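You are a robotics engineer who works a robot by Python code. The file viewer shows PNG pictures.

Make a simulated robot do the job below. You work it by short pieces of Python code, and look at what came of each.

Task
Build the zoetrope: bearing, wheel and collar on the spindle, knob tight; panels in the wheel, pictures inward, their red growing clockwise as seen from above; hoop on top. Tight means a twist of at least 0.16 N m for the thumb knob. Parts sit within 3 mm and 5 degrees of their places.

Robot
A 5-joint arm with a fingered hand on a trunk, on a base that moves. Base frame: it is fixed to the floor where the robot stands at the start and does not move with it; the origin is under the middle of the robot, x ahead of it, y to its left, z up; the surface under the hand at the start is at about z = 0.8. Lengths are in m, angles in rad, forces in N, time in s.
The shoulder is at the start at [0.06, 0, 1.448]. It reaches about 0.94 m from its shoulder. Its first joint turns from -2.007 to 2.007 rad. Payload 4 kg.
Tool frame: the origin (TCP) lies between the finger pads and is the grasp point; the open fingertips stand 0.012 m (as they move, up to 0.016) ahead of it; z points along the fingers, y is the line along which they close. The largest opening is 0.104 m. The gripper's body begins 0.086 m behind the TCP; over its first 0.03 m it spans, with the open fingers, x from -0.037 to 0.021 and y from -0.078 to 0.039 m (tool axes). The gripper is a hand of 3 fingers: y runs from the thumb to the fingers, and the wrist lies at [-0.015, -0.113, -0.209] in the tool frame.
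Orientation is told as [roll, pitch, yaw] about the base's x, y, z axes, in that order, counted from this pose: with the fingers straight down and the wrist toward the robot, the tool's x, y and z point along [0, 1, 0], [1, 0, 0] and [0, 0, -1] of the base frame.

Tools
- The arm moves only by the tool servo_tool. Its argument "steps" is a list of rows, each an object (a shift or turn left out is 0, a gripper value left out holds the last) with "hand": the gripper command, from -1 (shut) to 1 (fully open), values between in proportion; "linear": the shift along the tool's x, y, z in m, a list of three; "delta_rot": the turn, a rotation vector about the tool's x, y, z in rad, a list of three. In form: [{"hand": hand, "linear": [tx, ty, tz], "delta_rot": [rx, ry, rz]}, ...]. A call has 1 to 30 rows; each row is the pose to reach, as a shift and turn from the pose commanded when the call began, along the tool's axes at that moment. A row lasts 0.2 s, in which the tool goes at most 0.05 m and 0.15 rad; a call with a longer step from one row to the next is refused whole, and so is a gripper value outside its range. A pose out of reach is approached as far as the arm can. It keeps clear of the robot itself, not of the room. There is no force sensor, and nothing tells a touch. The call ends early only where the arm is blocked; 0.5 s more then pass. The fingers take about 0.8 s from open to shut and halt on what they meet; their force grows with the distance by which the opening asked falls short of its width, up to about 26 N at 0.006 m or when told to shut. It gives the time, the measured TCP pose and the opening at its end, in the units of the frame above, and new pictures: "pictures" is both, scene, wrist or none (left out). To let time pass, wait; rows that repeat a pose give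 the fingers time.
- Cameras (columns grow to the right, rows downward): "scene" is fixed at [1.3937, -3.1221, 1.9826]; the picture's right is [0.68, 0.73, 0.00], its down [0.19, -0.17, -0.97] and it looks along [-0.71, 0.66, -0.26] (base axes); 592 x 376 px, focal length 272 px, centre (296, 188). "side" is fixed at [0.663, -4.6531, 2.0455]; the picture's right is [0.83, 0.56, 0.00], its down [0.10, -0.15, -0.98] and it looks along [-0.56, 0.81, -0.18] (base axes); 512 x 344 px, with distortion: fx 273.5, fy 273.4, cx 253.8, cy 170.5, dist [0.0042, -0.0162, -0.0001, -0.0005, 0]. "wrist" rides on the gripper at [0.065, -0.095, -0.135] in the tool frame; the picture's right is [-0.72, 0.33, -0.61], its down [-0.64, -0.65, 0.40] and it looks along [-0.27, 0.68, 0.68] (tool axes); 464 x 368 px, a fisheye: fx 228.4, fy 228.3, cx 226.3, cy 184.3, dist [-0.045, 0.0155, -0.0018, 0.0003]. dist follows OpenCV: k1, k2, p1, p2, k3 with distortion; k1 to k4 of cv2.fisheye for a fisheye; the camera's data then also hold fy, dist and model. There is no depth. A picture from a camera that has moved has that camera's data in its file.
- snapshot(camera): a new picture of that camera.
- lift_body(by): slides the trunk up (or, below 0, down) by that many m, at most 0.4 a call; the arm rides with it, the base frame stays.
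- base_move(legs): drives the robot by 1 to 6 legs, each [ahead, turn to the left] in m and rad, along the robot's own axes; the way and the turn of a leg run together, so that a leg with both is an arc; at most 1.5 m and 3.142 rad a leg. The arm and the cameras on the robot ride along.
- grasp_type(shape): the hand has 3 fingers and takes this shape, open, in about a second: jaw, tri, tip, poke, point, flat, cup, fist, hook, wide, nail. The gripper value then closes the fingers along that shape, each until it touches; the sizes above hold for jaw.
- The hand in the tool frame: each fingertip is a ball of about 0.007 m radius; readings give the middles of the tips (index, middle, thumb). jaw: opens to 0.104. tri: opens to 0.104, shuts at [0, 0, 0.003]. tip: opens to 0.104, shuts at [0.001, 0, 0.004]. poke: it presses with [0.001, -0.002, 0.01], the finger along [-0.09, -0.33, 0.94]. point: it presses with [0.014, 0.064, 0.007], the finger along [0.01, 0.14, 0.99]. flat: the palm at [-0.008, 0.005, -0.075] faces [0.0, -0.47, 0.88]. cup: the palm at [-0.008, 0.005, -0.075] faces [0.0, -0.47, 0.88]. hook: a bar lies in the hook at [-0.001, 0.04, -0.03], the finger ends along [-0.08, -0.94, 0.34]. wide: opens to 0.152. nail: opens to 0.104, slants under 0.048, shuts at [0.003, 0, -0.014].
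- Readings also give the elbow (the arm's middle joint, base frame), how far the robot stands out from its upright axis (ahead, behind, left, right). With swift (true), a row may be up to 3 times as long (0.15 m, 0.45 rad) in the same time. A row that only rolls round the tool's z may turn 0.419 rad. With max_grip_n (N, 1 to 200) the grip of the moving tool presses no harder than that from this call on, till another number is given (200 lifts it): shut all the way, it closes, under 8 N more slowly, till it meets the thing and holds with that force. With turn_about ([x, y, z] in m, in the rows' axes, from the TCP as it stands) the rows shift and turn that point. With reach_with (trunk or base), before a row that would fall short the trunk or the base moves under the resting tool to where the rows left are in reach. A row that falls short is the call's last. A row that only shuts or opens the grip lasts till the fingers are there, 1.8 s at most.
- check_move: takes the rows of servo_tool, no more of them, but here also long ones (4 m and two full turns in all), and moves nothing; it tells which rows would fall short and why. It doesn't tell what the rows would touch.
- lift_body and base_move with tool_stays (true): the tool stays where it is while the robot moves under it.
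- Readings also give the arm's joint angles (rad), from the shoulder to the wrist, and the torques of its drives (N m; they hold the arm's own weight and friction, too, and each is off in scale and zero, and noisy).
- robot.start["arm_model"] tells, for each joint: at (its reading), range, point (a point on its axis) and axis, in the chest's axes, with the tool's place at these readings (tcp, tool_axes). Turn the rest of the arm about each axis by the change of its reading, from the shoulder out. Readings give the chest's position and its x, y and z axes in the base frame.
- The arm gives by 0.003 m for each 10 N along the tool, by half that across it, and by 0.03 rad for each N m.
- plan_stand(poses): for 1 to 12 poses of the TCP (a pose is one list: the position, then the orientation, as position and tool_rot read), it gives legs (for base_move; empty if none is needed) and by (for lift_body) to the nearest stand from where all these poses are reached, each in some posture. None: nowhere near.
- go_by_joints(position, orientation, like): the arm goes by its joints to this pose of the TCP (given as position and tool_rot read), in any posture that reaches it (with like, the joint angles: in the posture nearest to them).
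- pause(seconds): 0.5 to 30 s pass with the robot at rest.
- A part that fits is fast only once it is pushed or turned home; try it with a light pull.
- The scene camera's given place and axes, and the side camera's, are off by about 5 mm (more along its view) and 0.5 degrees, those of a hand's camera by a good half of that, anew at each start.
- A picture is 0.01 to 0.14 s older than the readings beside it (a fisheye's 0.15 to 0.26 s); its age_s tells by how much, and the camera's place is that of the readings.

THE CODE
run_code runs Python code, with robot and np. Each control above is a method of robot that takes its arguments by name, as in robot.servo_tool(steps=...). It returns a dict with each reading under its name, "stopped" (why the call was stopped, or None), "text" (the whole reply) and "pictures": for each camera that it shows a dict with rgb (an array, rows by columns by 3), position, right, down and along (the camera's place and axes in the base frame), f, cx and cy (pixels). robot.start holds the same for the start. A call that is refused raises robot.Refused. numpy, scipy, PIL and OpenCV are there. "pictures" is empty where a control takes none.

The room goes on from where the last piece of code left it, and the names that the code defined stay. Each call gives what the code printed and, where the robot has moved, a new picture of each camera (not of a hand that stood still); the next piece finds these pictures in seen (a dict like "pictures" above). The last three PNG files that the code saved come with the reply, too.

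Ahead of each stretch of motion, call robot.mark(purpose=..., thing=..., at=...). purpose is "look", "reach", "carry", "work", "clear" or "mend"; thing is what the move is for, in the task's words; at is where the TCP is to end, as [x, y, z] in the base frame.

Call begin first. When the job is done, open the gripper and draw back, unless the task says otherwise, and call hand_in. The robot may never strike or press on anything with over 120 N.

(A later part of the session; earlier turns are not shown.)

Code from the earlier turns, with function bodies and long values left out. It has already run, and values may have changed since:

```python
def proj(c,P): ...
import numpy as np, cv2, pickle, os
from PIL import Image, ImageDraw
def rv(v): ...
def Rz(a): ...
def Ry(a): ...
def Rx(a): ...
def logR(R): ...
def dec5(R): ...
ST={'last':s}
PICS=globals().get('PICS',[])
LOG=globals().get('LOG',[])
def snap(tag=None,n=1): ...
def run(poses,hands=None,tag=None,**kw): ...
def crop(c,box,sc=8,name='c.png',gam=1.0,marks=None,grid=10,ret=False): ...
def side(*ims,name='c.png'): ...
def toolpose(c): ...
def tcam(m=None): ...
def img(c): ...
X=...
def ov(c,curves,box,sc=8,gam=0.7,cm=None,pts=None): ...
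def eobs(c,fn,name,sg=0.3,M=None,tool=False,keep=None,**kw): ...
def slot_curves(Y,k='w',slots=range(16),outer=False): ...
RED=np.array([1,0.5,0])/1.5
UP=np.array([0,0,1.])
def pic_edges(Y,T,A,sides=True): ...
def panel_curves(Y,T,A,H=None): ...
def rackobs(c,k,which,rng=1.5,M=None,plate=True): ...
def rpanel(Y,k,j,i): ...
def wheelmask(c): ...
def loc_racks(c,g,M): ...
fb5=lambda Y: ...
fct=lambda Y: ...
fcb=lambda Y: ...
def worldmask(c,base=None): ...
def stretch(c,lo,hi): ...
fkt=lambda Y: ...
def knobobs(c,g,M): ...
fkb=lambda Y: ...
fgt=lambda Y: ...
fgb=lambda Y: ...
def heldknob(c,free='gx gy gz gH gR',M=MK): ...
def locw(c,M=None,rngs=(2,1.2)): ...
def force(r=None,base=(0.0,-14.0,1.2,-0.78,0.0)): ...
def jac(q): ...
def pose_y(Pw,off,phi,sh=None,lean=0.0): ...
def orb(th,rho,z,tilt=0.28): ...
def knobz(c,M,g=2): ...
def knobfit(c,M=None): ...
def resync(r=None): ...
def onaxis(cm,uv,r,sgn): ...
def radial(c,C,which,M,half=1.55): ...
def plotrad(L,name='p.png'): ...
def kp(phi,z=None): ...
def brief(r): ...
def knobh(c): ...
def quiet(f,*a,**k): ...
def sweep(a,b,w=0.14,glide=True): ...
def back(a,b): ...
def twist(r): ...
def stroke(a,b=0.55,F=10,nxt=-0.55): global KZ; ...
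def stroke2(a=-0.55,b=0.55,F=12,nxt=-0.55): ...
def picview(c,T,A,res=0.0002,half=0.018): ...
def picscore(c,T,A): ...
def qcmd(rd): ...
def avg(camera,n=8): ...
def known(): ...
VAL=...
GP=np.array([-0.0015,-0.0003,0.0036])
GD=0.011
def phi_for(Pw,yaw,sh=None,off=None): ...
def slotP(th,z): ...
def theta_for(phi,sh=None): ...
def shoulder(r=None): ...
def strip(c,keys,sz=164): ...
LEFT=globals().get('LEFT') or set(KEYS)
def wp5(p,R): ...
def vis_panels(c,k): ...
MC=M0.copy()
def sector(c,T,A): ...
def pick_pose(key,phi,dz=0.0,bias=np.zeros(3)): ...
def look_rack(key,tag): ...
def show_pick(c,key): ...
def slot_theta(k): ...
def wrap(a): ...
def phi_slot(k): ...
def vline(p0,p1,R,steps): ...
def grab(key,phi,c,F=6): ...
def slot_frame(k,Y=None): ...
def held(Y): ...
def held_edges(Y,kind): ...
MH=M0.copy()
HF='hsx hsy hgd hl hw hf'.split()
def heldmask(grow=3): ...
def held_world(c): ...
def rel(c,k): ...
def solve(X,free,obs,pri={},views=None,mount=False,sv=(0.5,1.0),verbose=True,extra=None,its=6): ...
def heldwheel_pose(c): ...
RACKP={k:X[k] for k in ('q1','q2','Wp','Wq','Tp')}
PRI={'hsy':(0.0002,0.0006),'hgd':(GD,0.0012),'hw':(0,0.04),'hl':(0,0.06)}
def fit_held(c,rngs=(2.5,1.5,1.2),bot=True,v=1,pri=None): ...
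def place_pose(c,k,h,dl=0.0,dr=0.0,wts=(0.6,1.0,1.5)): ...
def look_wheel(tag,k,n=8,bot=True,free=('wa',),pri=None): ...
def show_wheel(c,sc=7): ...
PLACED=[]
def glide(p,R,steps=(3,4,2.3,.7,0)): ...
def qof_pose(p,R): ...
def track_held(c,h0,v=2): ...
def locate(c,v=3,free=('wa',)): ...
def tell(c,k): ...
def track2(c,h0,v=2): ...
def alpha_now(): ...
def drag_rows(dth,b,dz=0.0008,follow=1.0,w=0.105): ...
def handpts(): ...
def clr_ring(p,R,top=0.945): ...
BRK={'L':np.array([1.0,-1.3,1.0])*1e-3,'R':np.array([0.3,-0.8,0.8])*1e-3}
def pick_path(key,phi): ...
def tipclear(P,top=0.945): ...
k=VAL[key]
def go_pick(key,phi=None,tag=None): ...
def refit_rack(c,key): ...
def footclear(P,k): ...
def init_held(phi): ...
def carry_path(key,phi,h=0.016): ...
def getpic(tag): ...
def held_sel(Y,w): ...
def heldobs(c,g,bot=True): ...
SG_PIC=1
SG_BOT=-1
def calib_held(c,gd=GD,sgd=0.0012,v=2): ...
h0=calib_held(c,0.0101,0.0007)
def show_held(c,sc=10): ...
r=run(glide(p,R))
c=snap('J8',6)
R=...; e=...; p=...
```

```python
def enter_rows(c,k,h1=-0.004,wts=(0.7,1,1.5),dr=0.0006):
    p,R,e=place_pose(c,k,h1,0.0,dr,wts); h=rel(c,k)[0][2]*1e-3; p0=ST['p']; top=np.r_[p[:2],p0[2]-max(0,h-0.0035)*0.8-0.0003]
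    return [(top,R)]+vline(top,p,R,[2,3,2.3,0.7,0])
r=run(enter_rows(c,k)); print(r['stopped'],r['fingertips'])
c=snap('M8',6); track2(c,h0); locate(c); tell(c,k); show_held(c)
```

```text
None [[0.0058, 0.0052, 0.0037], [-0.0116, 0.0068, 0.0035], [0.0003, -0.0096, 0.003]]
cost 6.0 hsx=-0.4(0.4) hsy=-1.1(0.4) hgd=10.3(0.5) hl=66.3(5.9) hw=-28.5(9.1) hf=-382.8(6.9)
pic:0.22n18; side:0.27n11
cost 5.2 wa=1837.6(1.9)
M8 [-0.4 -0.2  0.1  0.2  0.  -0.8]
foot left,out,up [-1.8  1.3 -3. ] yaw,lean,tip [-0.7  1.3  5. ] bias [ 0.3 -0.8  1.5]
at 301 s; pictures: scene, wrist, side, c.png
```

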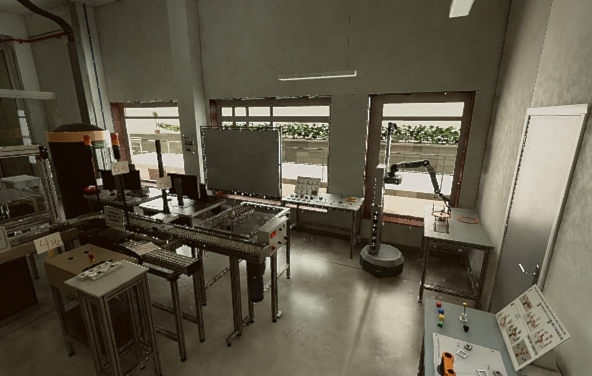

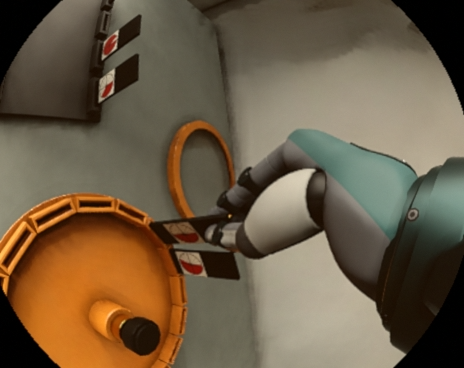

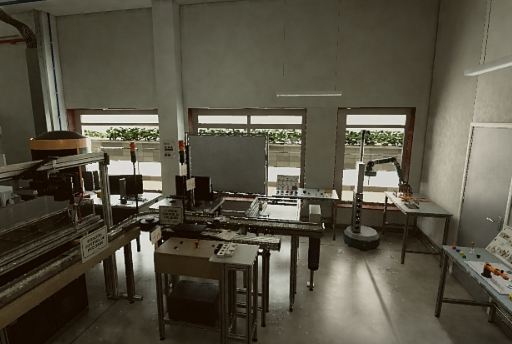

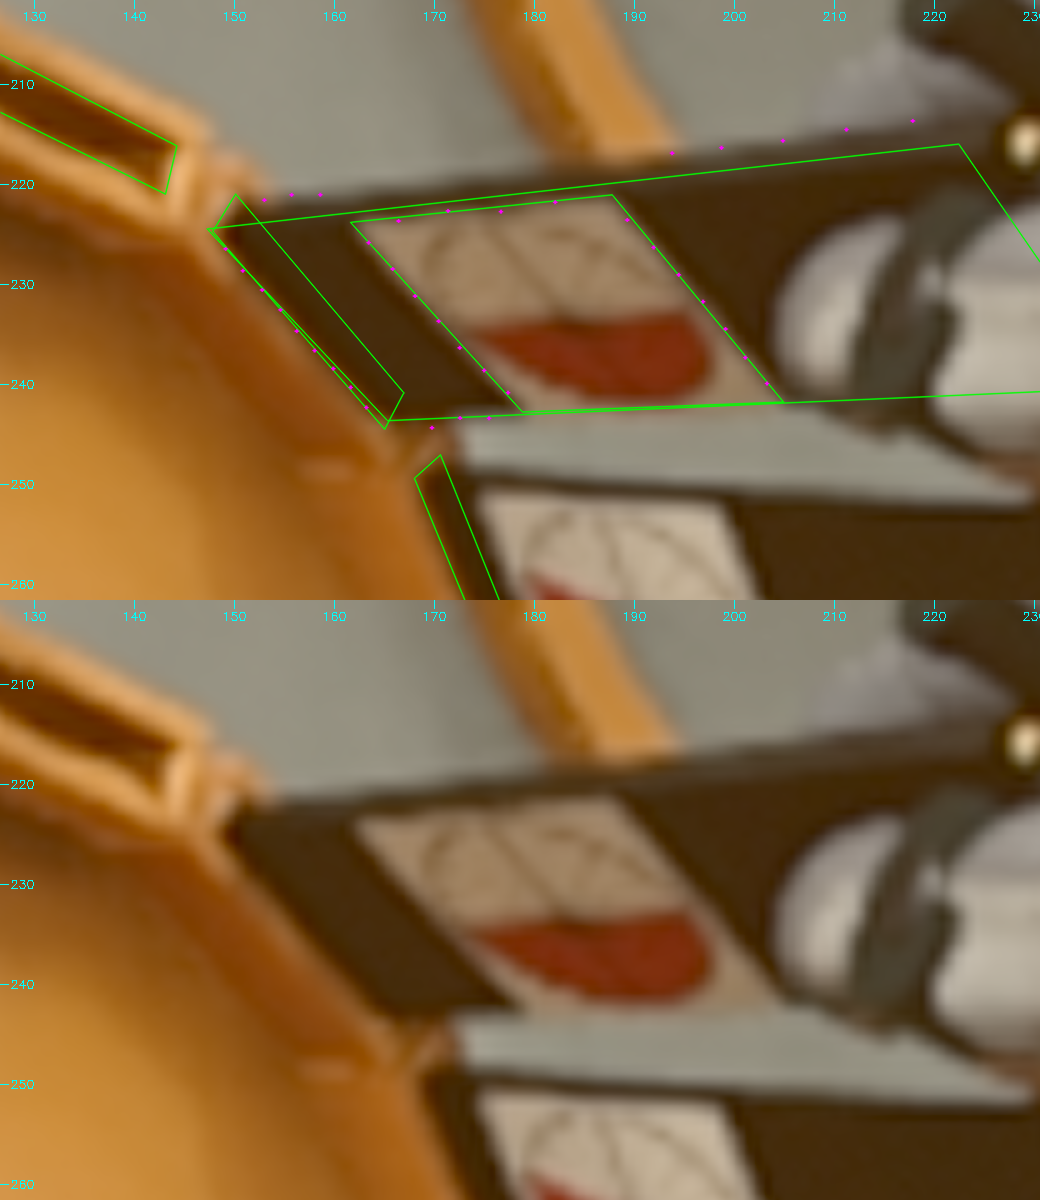

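```python
for l in LOG[-5:]: print(l['position'],l['joint torques'],l['joint angles'])
for t in ('i4','i5','i6','i7','i8'): print(t,getpic(t)['read']['joint torques'])
j8=getpic('J8'); box=(138,208,182,256)
side(crop(j8,box,14,gam=.6,ret=True),crop(c,box,14,gam=.6,ret=True))
```

```text
[0.3696, -0.1359, 0.9016] [-0.13, -19.15, -0.84, -3.72, -0.02, -0.91, -0.03] [0.56, 1.299, 0.0, 1.625, 0.0, -0.552, -0.681]
[0.3696, -0.134, 0.882] [-0.09, -18.26, -0.55, -4.07, 0.01, -0.78, -0.02] [0.557, 1.354, 0.0, 1.576, 0.0, -0.56, -0.677]
[0.353, 0.2795, 0.9624] [-0.02, -20.15, -0.6, -5.25, 0.01, -0.91, 0.01] [-0.122, 1.196, 0.0, 1.539, 0.0, -0.365, -0.679]
[0.3473, 0.2819, 0.9529] [-0.05, -20.01, -0.73, -5.29, -0.01, -0.79, 0.03] [-0.131, 1.222, 0.0, 1.566, 0.0, -0.466, -0.672]
[0.3491, 0.2842, 0.9463] [-0.08, -20.32, -0.89, -5.14, 0.02, -0.89, 0.02] [-0.131, 1.244, 0.0, 1.536, 0.0, -0.459, -0.665]
i4 [0.12, -20.44, -0.6, -5.04, 0.01, -0.96, -0.06]
i5 [-0.19, -19.66, -0.85, -5.33, 0.03, -0.94, 0.06]
i6 [-0.06, -19.56, -0.37, -5.5, 0.02, -0.8, 0.01]
i7 [0.07, -19.63, -0.86, -4.71, 0.0, -0.9, -0.06]
i8 [0.08, -19.15, -0.54, -4.28, 0.04, -0.7, -0.03]
at 301 s; pictures: c.png
```

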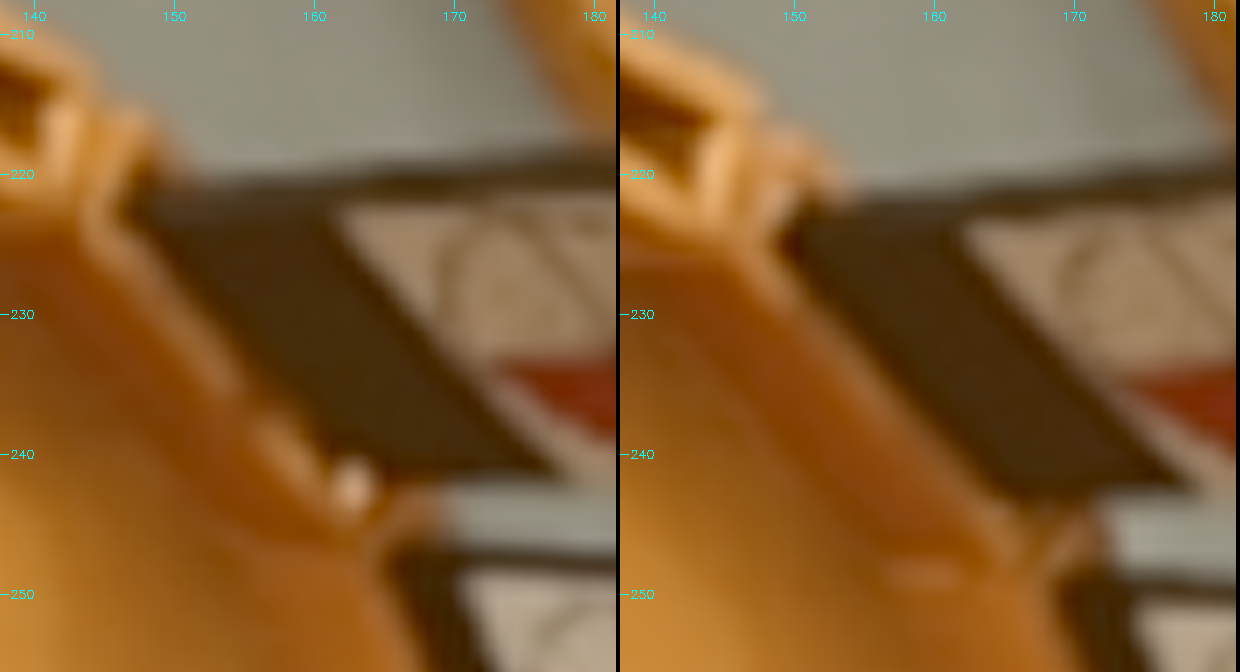

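```python
def seat_rows(c,k,h=-0.0150,dr=0.0006):
    hf=X['hf']; X['hf']=hf-np.radians(rel(c,k)[1][2]); p,R,e=place_pose(c,k,h,0.0,dr,(1,1,1.5)); X['hf']=hf
    p0,R0_=ST['p'].copy(),ST['R'].copy(); us=np.cumsum([2.5,4,3.5,1.6,0.4,0]); us/=us[-1]
    print('seat shift',np.round((p-p0)*1e3,1),np.round(e,1))
    return [(p0+(p-p0)*u,R0_@rv(logR(R0_.T@R)*u)) for u in us]
r=run(seat_rows(c,k)); print(r['stopped'],r['fingertips'],r['joint torques'])
c=snap('S8',6); h1=dict(h0,hf=h0['hf']-0.03); track2(c,h1); locate(c); tell(c,k); show_held(c); print(alpha_now())
```

```text
seat shift [  1.7  -3.3 -11.7] [-0.5  0.3  1.2]
None [[0.0058, 0.0052, 0.0037], [-0.0116, 0.0068, 0.0035], [0.0003, -0.0096, 0.003]] [0.48, -19.55, -0.73, -4.99, -0.02, -0.78, -0.02]
cost 8.4 hsx=-0.4(0.4) hsy=-1.0(0.4) hgd=10.2(0.5) hl=54.3(5.8) hw=-22.9(9.2) hf=-431.3(7.3)
pic:0.21n18; side:0.37n10
cost 7.5 wa=1838.0(2.0)
S8 [-1.1  0.3  0.7  0.5  0.1  0.2]
foot left,out,up [ -2.6   1.3 -14.2] yaw,lean,tip [-0.7 -0.4  3.3] bias [ 0.  -0.9  2.2]
240.3115539083385
at 302 s; pictures: scene, wrist, side, c.png
```

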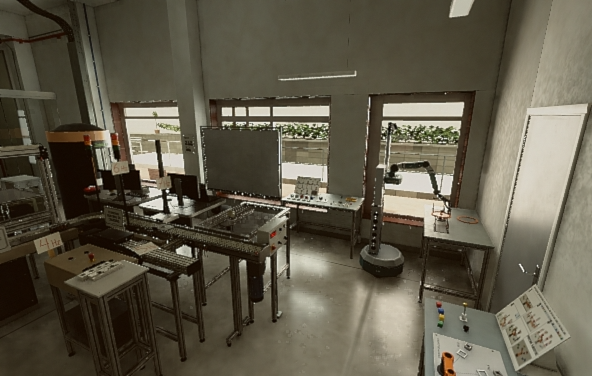

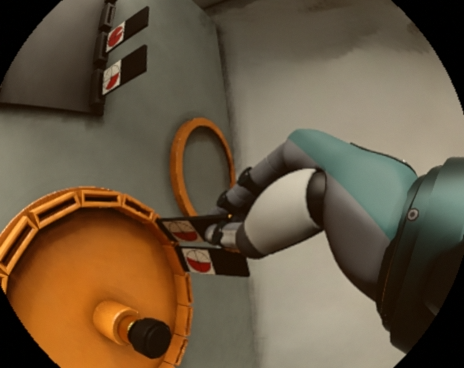

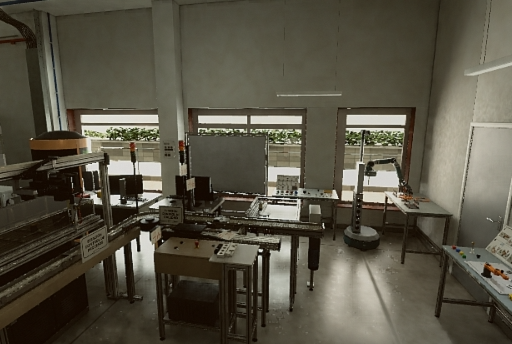

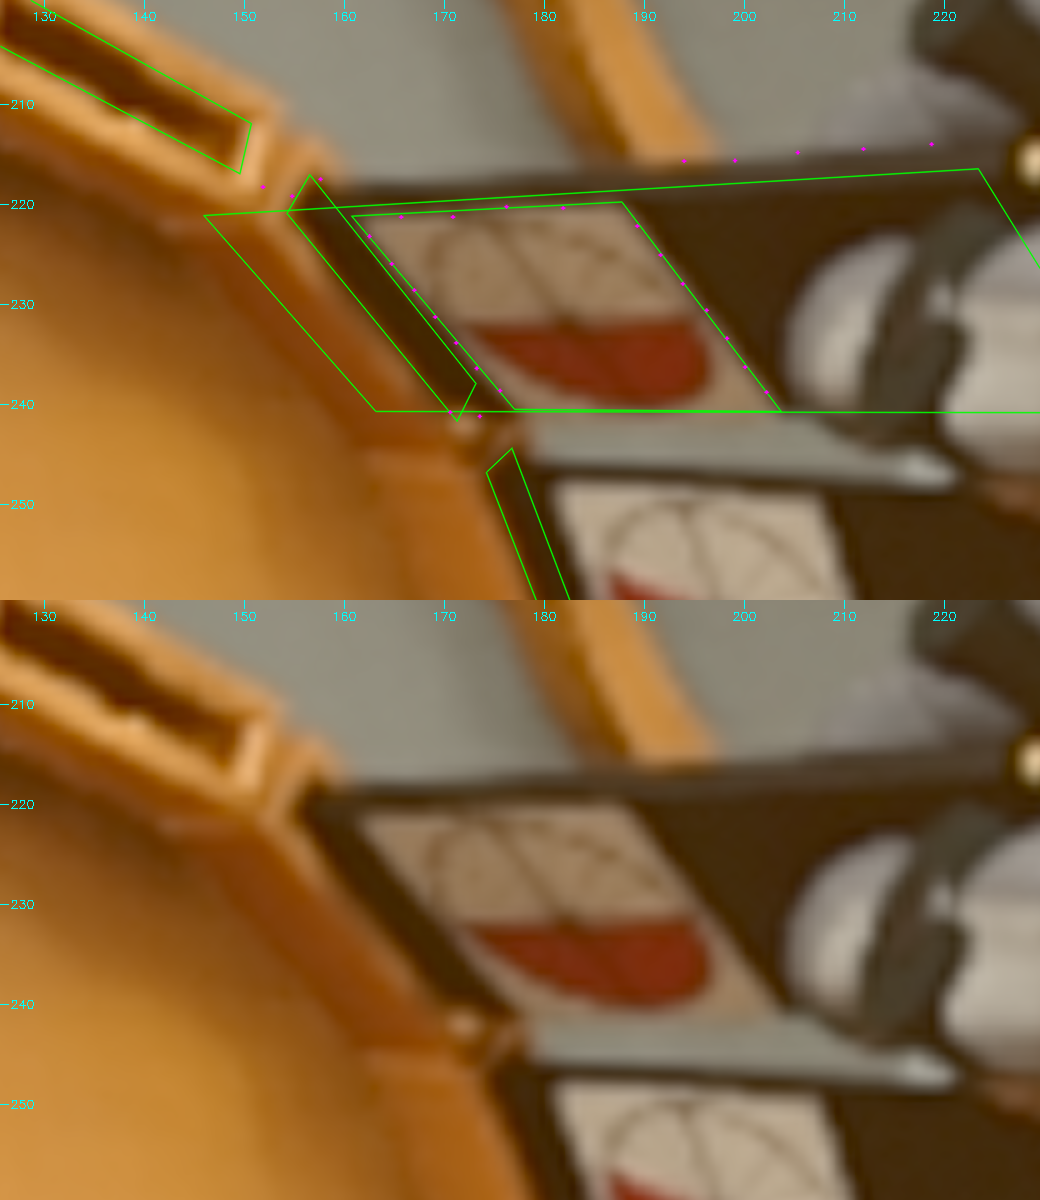

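```python
def wpanel(Y,k):
    S_,As=slot_frame(k,Y); g=lambda s:Y.get('w%d%s'%(k,s),0.0); A=As@Rx(g('l'))@Ry(g('t'))@Rz(g('y'))
    return S_+As@[g('a'),g('r'),0]+A[:,2]*(Y['Hp']-0.014+g('z')),A
def wsel(Y,k):
    o=pic_edges(Y,*wpanel(Y,k)); return o
def seat_check(c,k,M=None,v=True):
    ns=['w%d%s'%(k,s) for s in 'zltary']; X.update({n:0.0 for n in ns}); pri=dict(zip(ns,[(0,0.004),(0,0.03),(0,0.02),(0,0.0003),(0,0.0005),(0,0.02)]))
    for g in (3,2,1.3):
        ob=eobs(c,lambda Y:wsel(Y,k),'pic',M=MC if M is None else M,wts=RED,sign=1,rng=g,thr=15,sg=0.3)
        if not ob: return None
        solve(X,ns,ob,pri=pri,verbose=0)
    if v: print('panel',k,'n',len(ob[0][3]),'height %.1f mm lean %.1f tip %.1f deg'%(X[ns[0]]*1e3,np.degrees(X[ns[1]]),np.degrees(X[ns[2]])))
    return ob
print(np.round((pic_edges(X,np.zeros(3),np.eye(3))[0])*1e3,1).tolist())
obs=[seat_check(c,q) for q in (8,9)]
side(ov(c,sum([panel_curves(X,*wpanel(X,q)) for q in (8,9)],[]),(140,205,260,285),9,pts=[o[0][3] for o in obs]))
i9=getpic('I9b'); wa=X['wa']; X['wa']=1.8271; seat_check(i9,9); X['wa']=wa
```

```text
[[-8.4, -1.5, -33.5], [-8.4, -1.5, -64.8], [-14.0, -1.5, -39.8], [14.0, -1.5, -39.8], [0.0, -1.5, -33.5], [0.0, -1.5, -64.8], [-14.0, -1.5, -49.2], [14.0, -1.5, -49.2], [8.4, -1.5, -33.5], [8.4, -1.5, -64.8], [-14.0, -1.5, -58.5], [14.0, -1.5, -58.5]]
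panel 8 n 8 height 0.8 mm lean 0.2 tip 1.2 deg
panel 9 n 10 height 1.5 mm lean 1.3 tip 0.1 deg
panel 9 n 8 height -0.2 mm lean 0.5 tip 3.5 deg
at 302 s; pictures: c.png
```

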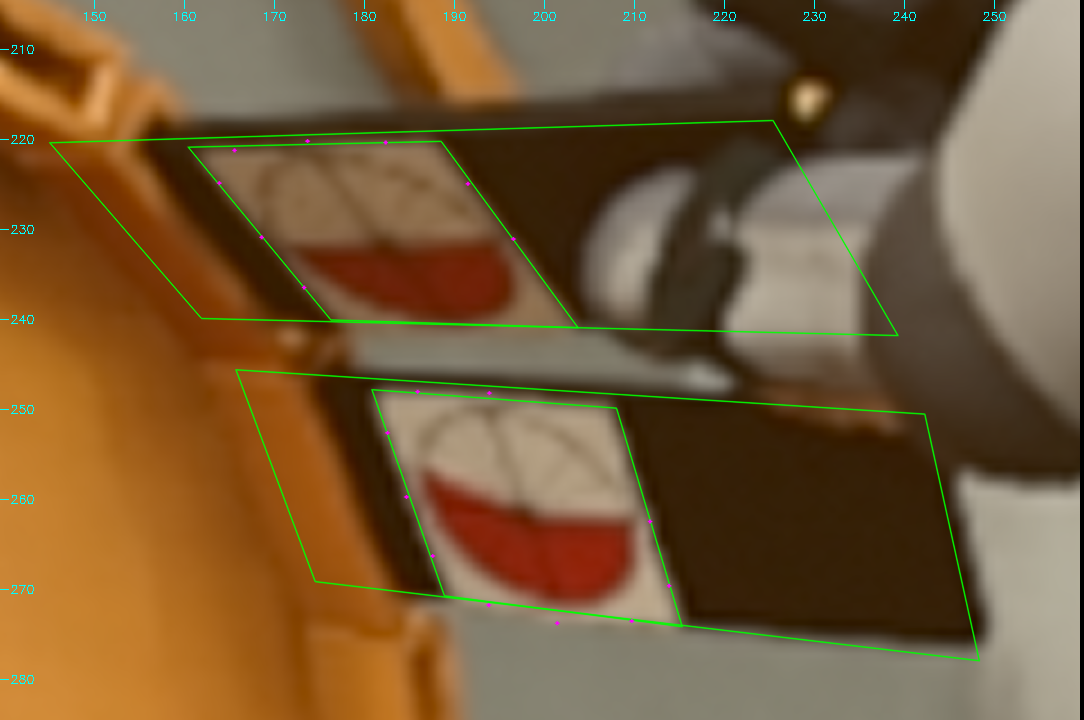

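```python
PLACED.append(8); X['Wq']=0.0293
def look_rack(key,tag):
    c=snap(tag,6); side(*refit_rack(c,key)); return c
BRK['R']=np.array([0.3,-2.3,1.0])*1e-3
key=('L',0,0); k=VAL[key]; c,phi=go_pick(key); print(phi)
```

```text
cost 3.8 
Lpic:0.18n33; Lsil:0.23n50; Lpl:0.15n13
K11 [0.  0.6 1.7 0.9 0.1 0. ]
cost 1.0 L00l=-7.2(12.7) L00s=0.0(0.7)
Lpic:0.31n3
view [0.  0.6 1.7 0.9 0.1 0. ] bias [ 0.1 -1.5  1.7] sector (6.6, '0002789999610000') expected 11
0.3290281190879229
at 306 s; pictures: scene, wrist, side, c.png
```

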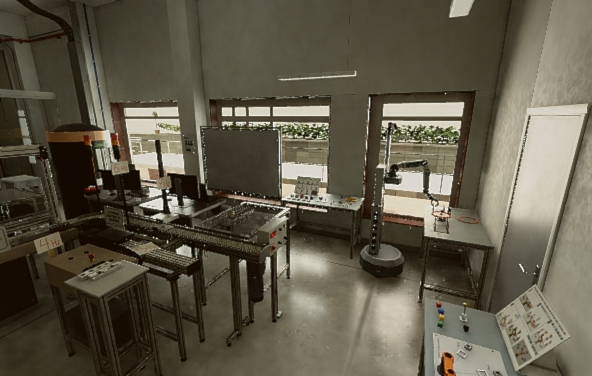

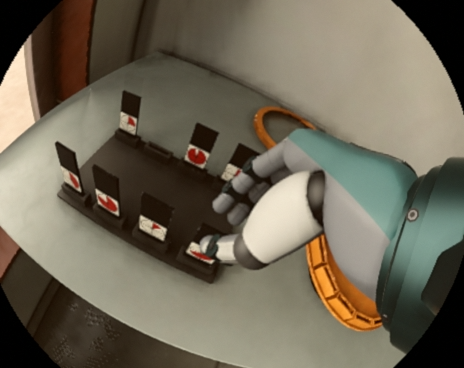

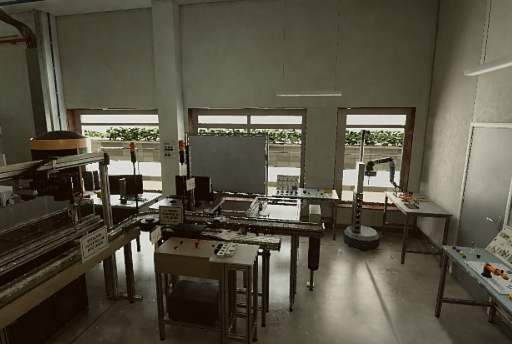

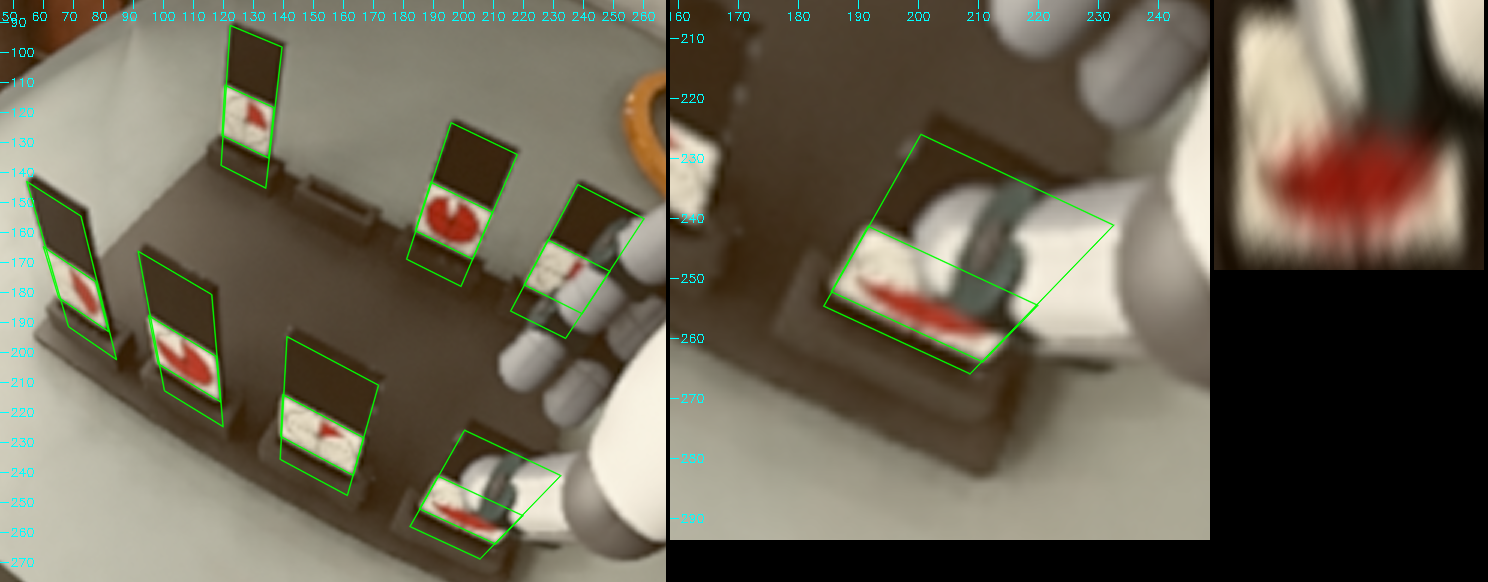

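```python
def pick_carry(key,phi,c):
    k=VAL[key]; r=grab(key,phi,c); assert not r['stopped'],r['text']; print('grip',r['fingertips'])
    g=snap('G%d'%k,6); hp={k_:X[k_] for k_ in RACKP}; X.update(RACKP); g['sv']=(1.5,1.5)
    which=[(j,i) for (r_,j,i) in LEFT if r_==key[0] and (j,i)!=key[1:]]
    for gg in (3,2,1.5): solve(X,[],rackobs(g,key[0],which,gg,M=MC),views=[g],verbose=0)
    pa,Ra=toolpose(g); T_,A_=rpanel(X,*key); q=(pa+Ra@GP-T_)@A_; X.update(hp); print('pinch in panel axes',np.round(q*1e3,1),'view',np.round(g['d'],1))
    init_held(phi); X['hgd']=-q[2]
    P=carry_path(key,phi); fc=footclear(P,k); print(len(P),fc); assert fc[0]>5
    robot.mark(purpose='carry',thing='panel',at=[float(v) for v in P[-1][0]-UP*0.03])
    r=run(P); assert not r['stopped'],r['text']; print('held',r['fingertips']); LEFT.discard(key)
    c=snap('H%d'%k,6); h0=calib_held(c,-q[2],0.0007); locate(c); tell(c,k); print('alpha',alpha_now()); show_held(c)
    p,R=toolpose(c); T,A=held(X); print(sector(c,p+R@T,R@A))
    return c,h0
c,h0=pick_carry(key,phi,c)
```

```text
grip [[0.0065, 0.0066, 0.0036], [-0.0111, 0.0072, 0.0037], [-0.0004, -0.0082, 0.0029]]
pinch in panel axes [ -0.5   0.3 -11.5] view [ 0.2 -0.4  0.2  0.5  0.1 -0.3]
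21 (np.float64(24.5), 0)
held [[0.0063, 0.0061, 0.0046], [-0.0104, 0.0056, 0.0042], [0.0006, -0.0096, 0.0029]]
cost 17.9 hsx=-0.2(0.1) hsy=0.2(0.5) hgd=11.8(0.6) hl=97.0(7.4) hw=37.8(10.9) hf=326.2(3.1) q1=34.2(0.5) q2=63.1(0.3) Wq=29.7(0.4)
pic:0.28n15; side:0.38n10; bot:0.17n8
cost 4.8 wa=1837.9(1.9)
H11 [-1.  -0.5 -0.3  0.3 -0.2 -0.6]
foot left,out,up [-1.2 -7.1 16. ] yaw,lean,tip [-0.1  5.6 -0.1] bias [-0.4 -2.7  0.7]
alpha 240.302361305266
(10.4, '7999999999710000')
at 314 s; pictures: scene, wrist, side, c.png
```

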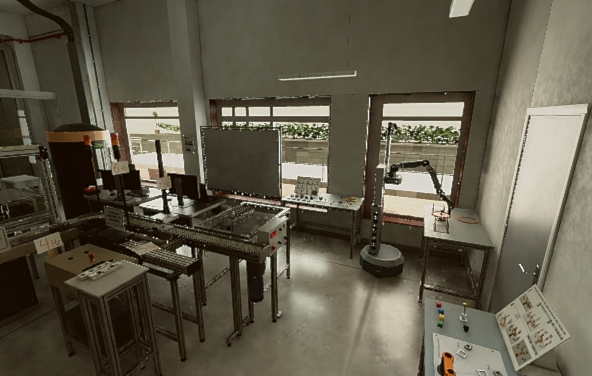

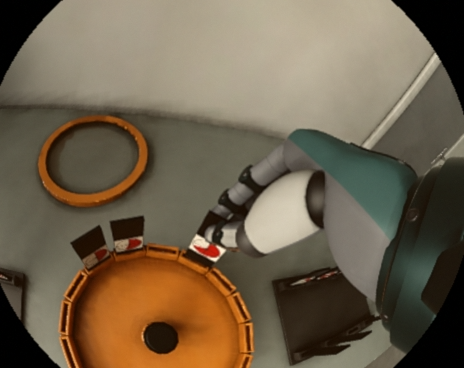

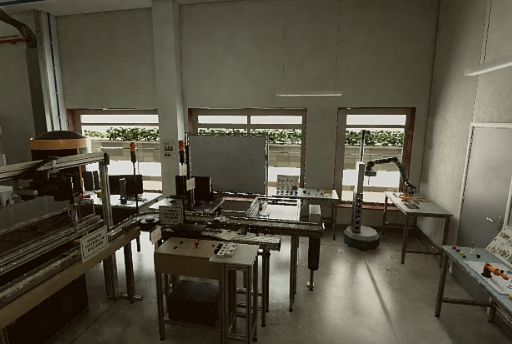

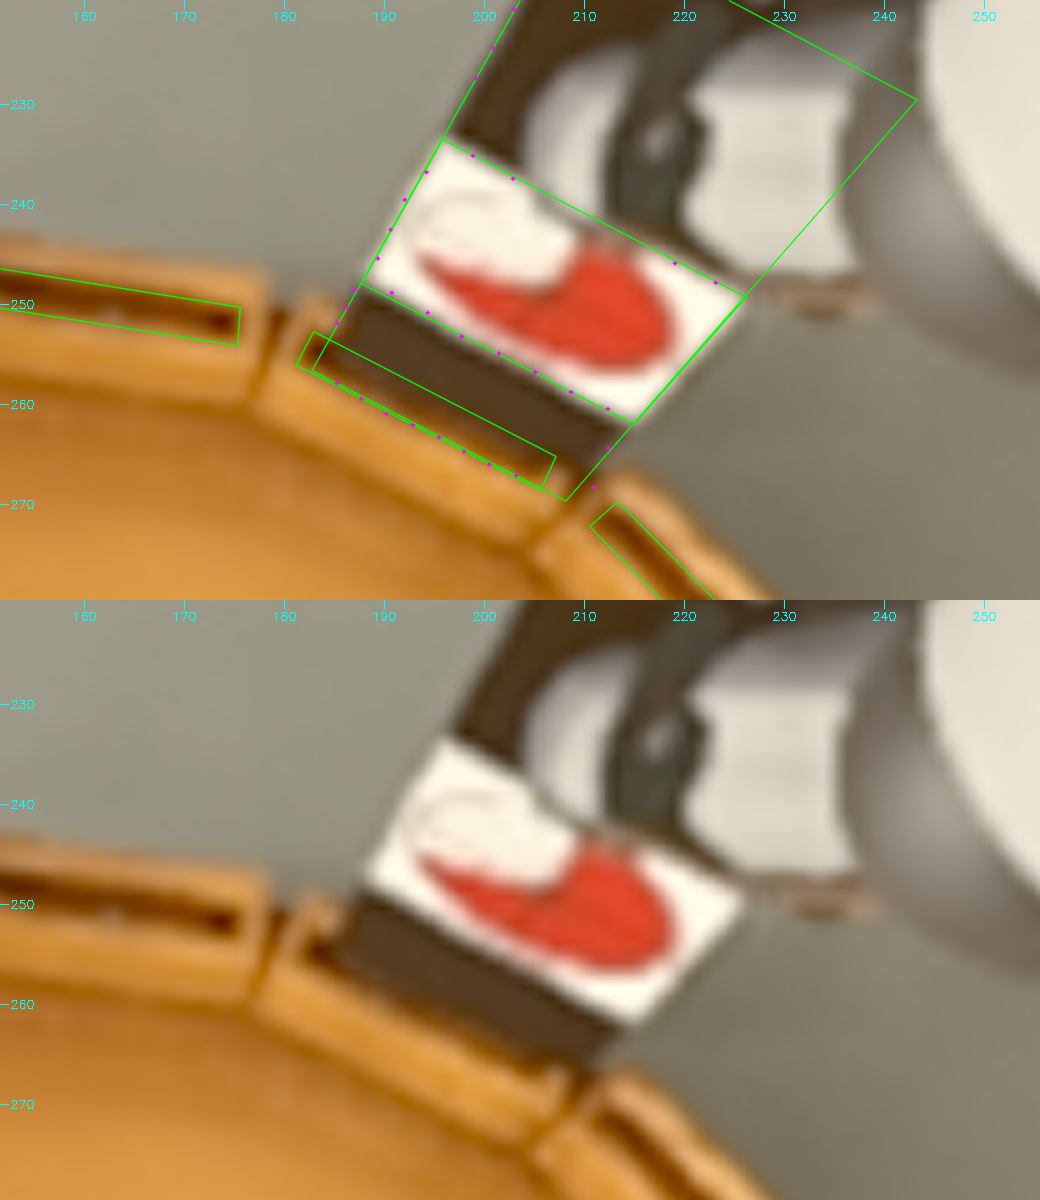

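```python
def heldobs(c,g,bot=True):
    o=eobs(c,lambda Y:held_sel(Y,'pic'),'pic',M=MH,tool=True,wts=RED,sign=1,rng=g,thr=12,sg=0.25)
    o+=eobs(c,lambda Y:held_edges(Y,'side'),'side',M=MH,tool=True,wts=RED,sign=1,rng=g,thr=10,sg=0.3)
    if bot: o+=eobs(c,lambda Y:held_edges(Y,'bot'),'bot',M=MH,tool=True,wts=np.array([1.,0,0]) if bot is True else bot,sign=1,rng=g,thr=6,sg=0.25)
    return o
def hpri(gd,sgd,ft=None):
    return PRI|{'q1':(0.034,0.0007),'q2':(0.0655,0.0007),'Wq':(0.0297,0.001),'hgd':(gd,sgd),'hsx':(0,0.0015),'hsy':(-0.0003,0.0008),'hw':(0,0.05),'hl':(0.02,0.06)}
def calib_held(c,gd=GD,sgd=0.0012,v=2,bot=True):
    pri=hpri(gd,sgd); X.update(q1=0.034,q2=0.0655,Wq=0.0297)
    for g in (3,2,1.5): solve(X,HF+['q1','q2','Wq'],heldobs(c,g,False),pri=pri,verbose=v if g==1.5 else 0)
    if bot is not False:
        for g in (1.3,1.0): solve(X,HF+['q1','q2','Wq'],heldobs(c,g,bot),pri=pri,verbose=v if g==1.0 else 0)
    return {k:X[k] for k in HF}
init_held(phi); h0=calib_held(c,0.0115,0.0007,bot=False); tell(c,k)
P_,D_,N_=held_edges(X,'bot'); 
from scipy.ndimage import map_coordinates
im=img(c)
for s_ in np.arange(-0.008,0.0081,0.001):
    uv=proj(tcam(),P_[1:-1]-N_[1:-1]*(-s_)); print(round(s_*1e3),np.round([map_coordinates(im[...,j],[uv[:,1],uv[:,0]],order=3).mean() for j in range(3)]),np.round(uv[3],1))
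show_held(c)
```

```text
cost 2.9 hsx=-0.1(0.1) hsy=-0.7(0.6) hgd=11.5(0.6) hl=47.3(13.7) hw=33.3(12.5) hf=330.6(3.8) q1=34.3(0.6) q2=65.2(0.6) Wq=29.7(0.4)
pic:0.17n15; side:0.11n9
foot left,out,up [-1.4 -4.5 15.5] yaw,lean,tip [-0.8  2.8  0. ] bias [-0.4 -2.7  0.7]
-8 [41. 23.  9.] [198.3 258.8]
-7 [41. 23.  8.] [198.1 259.1]
-6 [41. 22.  7.] [197.8 259.5]
-5 [42. 22.  6.] [197.6 259.8]
-4 [44. 22.  6.] [197.3 260.1]
-3 [48. 23.  6.] [197.1 260.4]
-2 [53. 25.  6.] [196.8 260.8]
-1 [59. 27.  6.] [196.6 261.1]
0 [65. 28.  5.] [196.4 261.4]
1 [72. 30.  3.] [196.1 261.7]
2 [81. 34.  3.] [195.9 262.1]
3 [94. 42.  4.] [195.7 262.4]
4 [111.  53.   9.] [195.4 262.7]
5 [130.  66.  15.] [195.2 263. ]
6 [150.  80.  22.] [195.  263.3]
7 [168.  93.  29.] [194.8 263.6]
8 [184. 104.  33.] [194.5 263.9]
at 314 s; pictures: c.png
```

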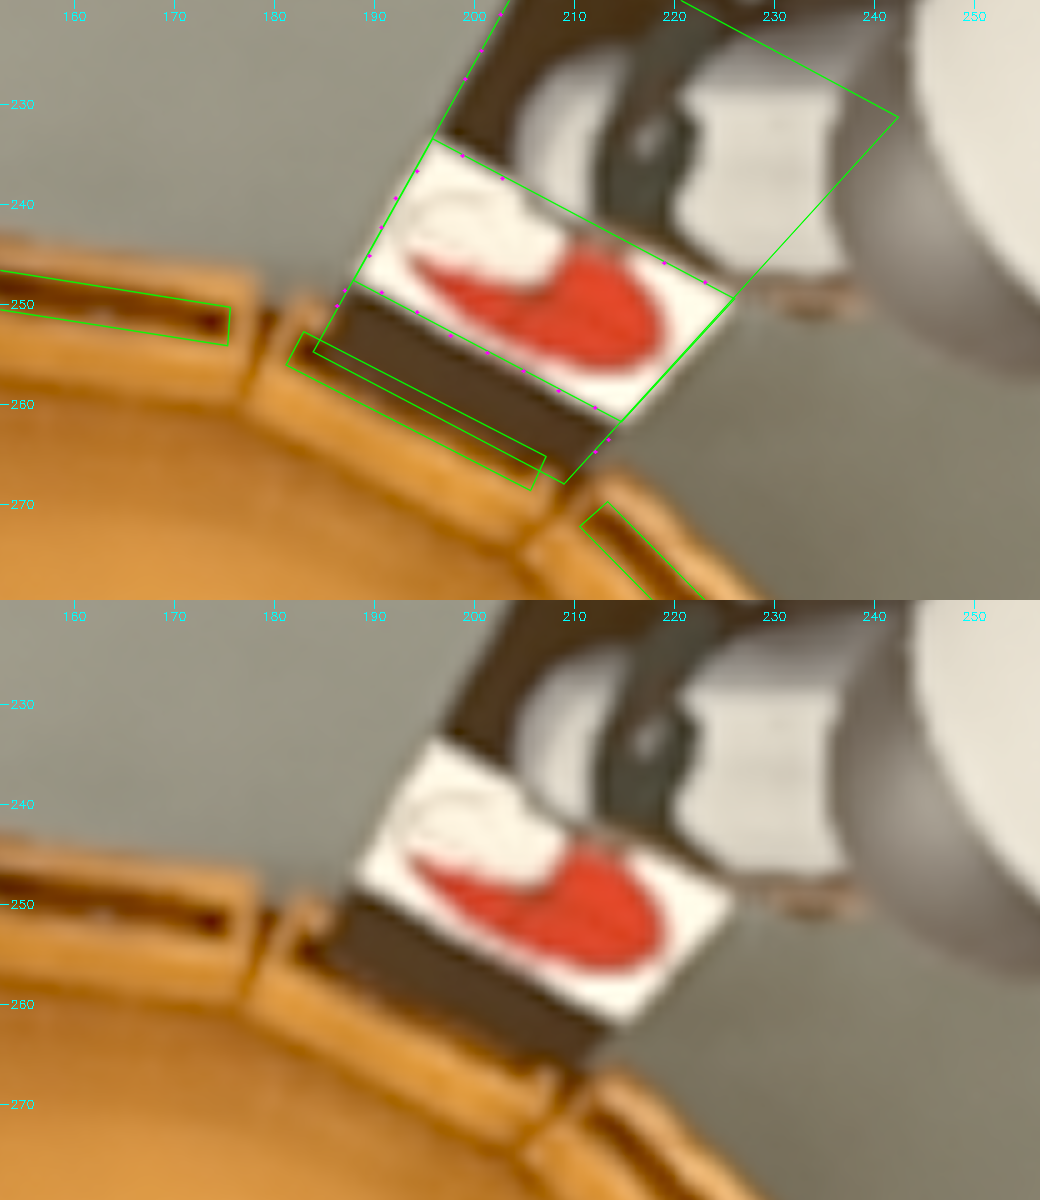

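```python
def lineup(c,k,h0,dl=0.0,dr=0.0006,wts=(0.7,1.0,1.5)):
    p,R,e=place_pose(c,k,h=0.005,dl=dl,dr=dr,wts=wts); print('shift',np.round((p-ST['p'])*1e3,1),np.round(e,1)); assert np.linalg.norm((p-ST['p'])[:2])<0.012
    r=run(glide(p,R)); assert not r['stopped'],r['text']
    c=snap('J%d'%k,6); track_held(c,h0); locate(c); tell(c,k); show_held(c); return c
c=lineup(c,k,h0)
```

```text
shift [  1.4   0.7 -10.4] [ 0.1  0.1 -0.3]
cost 2.0 hsx=-0.3(0.1) hsy=-0.7(0.2) hgd=11.4(0.3) hl=30.3(5.6) hw=32.1(6.6) hf=332.6(3.4)
pic:0.13n15; side:0.12n10
cost 5.7 wa=1838.7(1.9)
J11 [-0.5  0.  -0.2 -0.   0.  -0.2]
foot left,out,up [0.9 1.8 5.5] yaw,lean,tip [-0.2 -0.8 -0.3] bias [-0.2 -1.5  1.2]
at 315 s; pictures: scene, wrist, side, c.png
```

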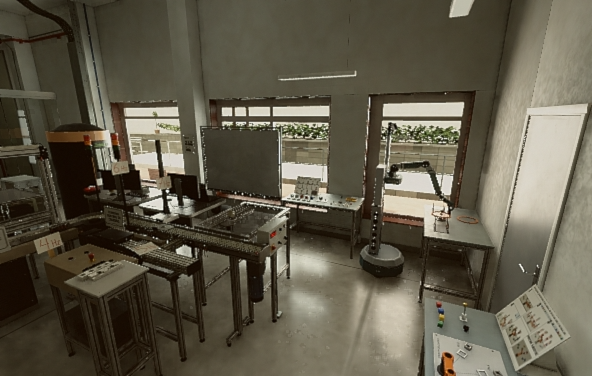

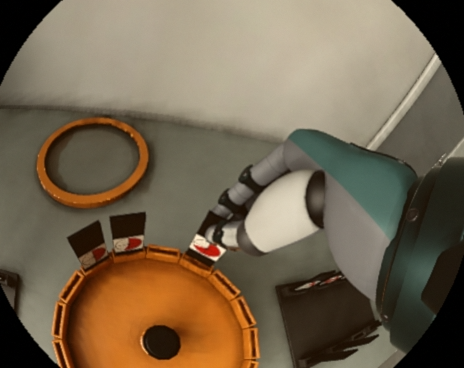

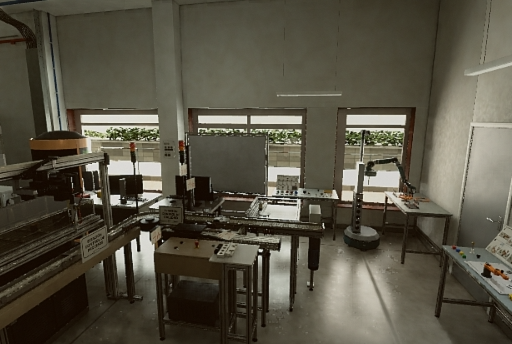

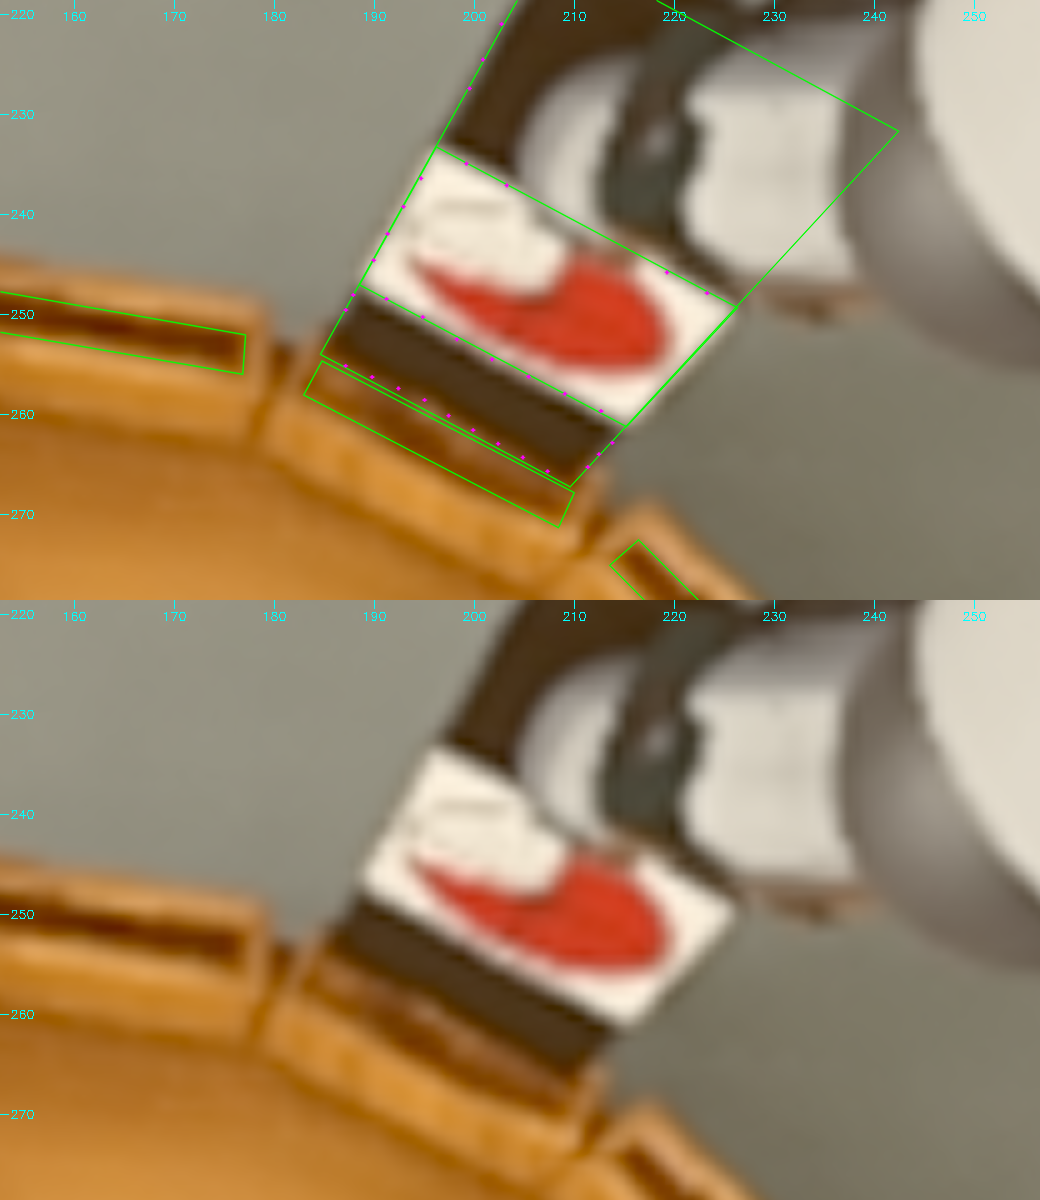

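```python
def insert(c,k,h0,dl=0.0,dr=0.0006,wts=(0.7,1,1.5),hs=-0.015):
    h0=dict(h0,hl=X['hl'],hf=X['hf'])
    p,R,e=place_pose(c,k,-0.0045,dl,dr,wts); h=rel(c,k)[0][2]*1e-3; p0=ST['p']; top=np.r_[p[:2],p0[2]-max(0,h-0.0035)*0.8-0.0003]
    r=run([(top,R)]+vline(top,p,R,[2,3,2.5,0.8,0])); assert not r['stopped'],r['text']
    c=snap('M%d'%k,6); track2(c,h0,v=0); locate(c,v=0); d,a=tell(c,k); slip=X['hgd']-h0['hgd']; print('slip %.1f'%(slip*1e3),r['joint torques'])
    if slip>0.0014 or d[2]>-2 or abs(d[0])>3 or abs(d[1])>2.6: print('CHECK'); show_held(c); return c,False
    hh=dict(h0,hl=X['hl'],hf=X['hf']-np.radians(a[2])*0.6)
    r=run(seat_rows(c,k,hs,dr)); assert not r['stopped'],r['text']
    c=snap('S%d'%k,6); track2(c,hh,v=0); locate(c,v=0); tell(c,k); print('slip %.1f'%((X['hgd']-h0['hgd'])*1e3),r['joint torques'],'alpha %.1f'%alpha_now()); show_held(c)
    seat_check(c,k,M=MH); return c,True
c,ok=insert(c,k,h0)
```

```text
foot left,out,up [-0.5  1.1 -4.2] yaw,lean,tip [ 0.  -0.5 -0.3] bias [-0.5 -2.6  2. ]
slip -0.6 [-0.23, -19.43, -0.54, -5.16, -0.03, -0.95, -0.05]
seat shift [  0.2   0.9 -10.8] [-0.  -0.   0.1]
foot left,out,up [ -0.8   0.5 -15. ] yaw,lean,tip [-0.1  0.6  1.6] bias [ 0.5 -1.   1. ]
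slip 0.4 [0.09, -19.59, -0.51, -4.83, -0.03, -0.79, -0.03] alpha 240.7
panel 11 n 11 height 0.2 mm lean -0.3 tip 0.7 deg
at 318 s; pictures: scene, wrist, side, c.png
```

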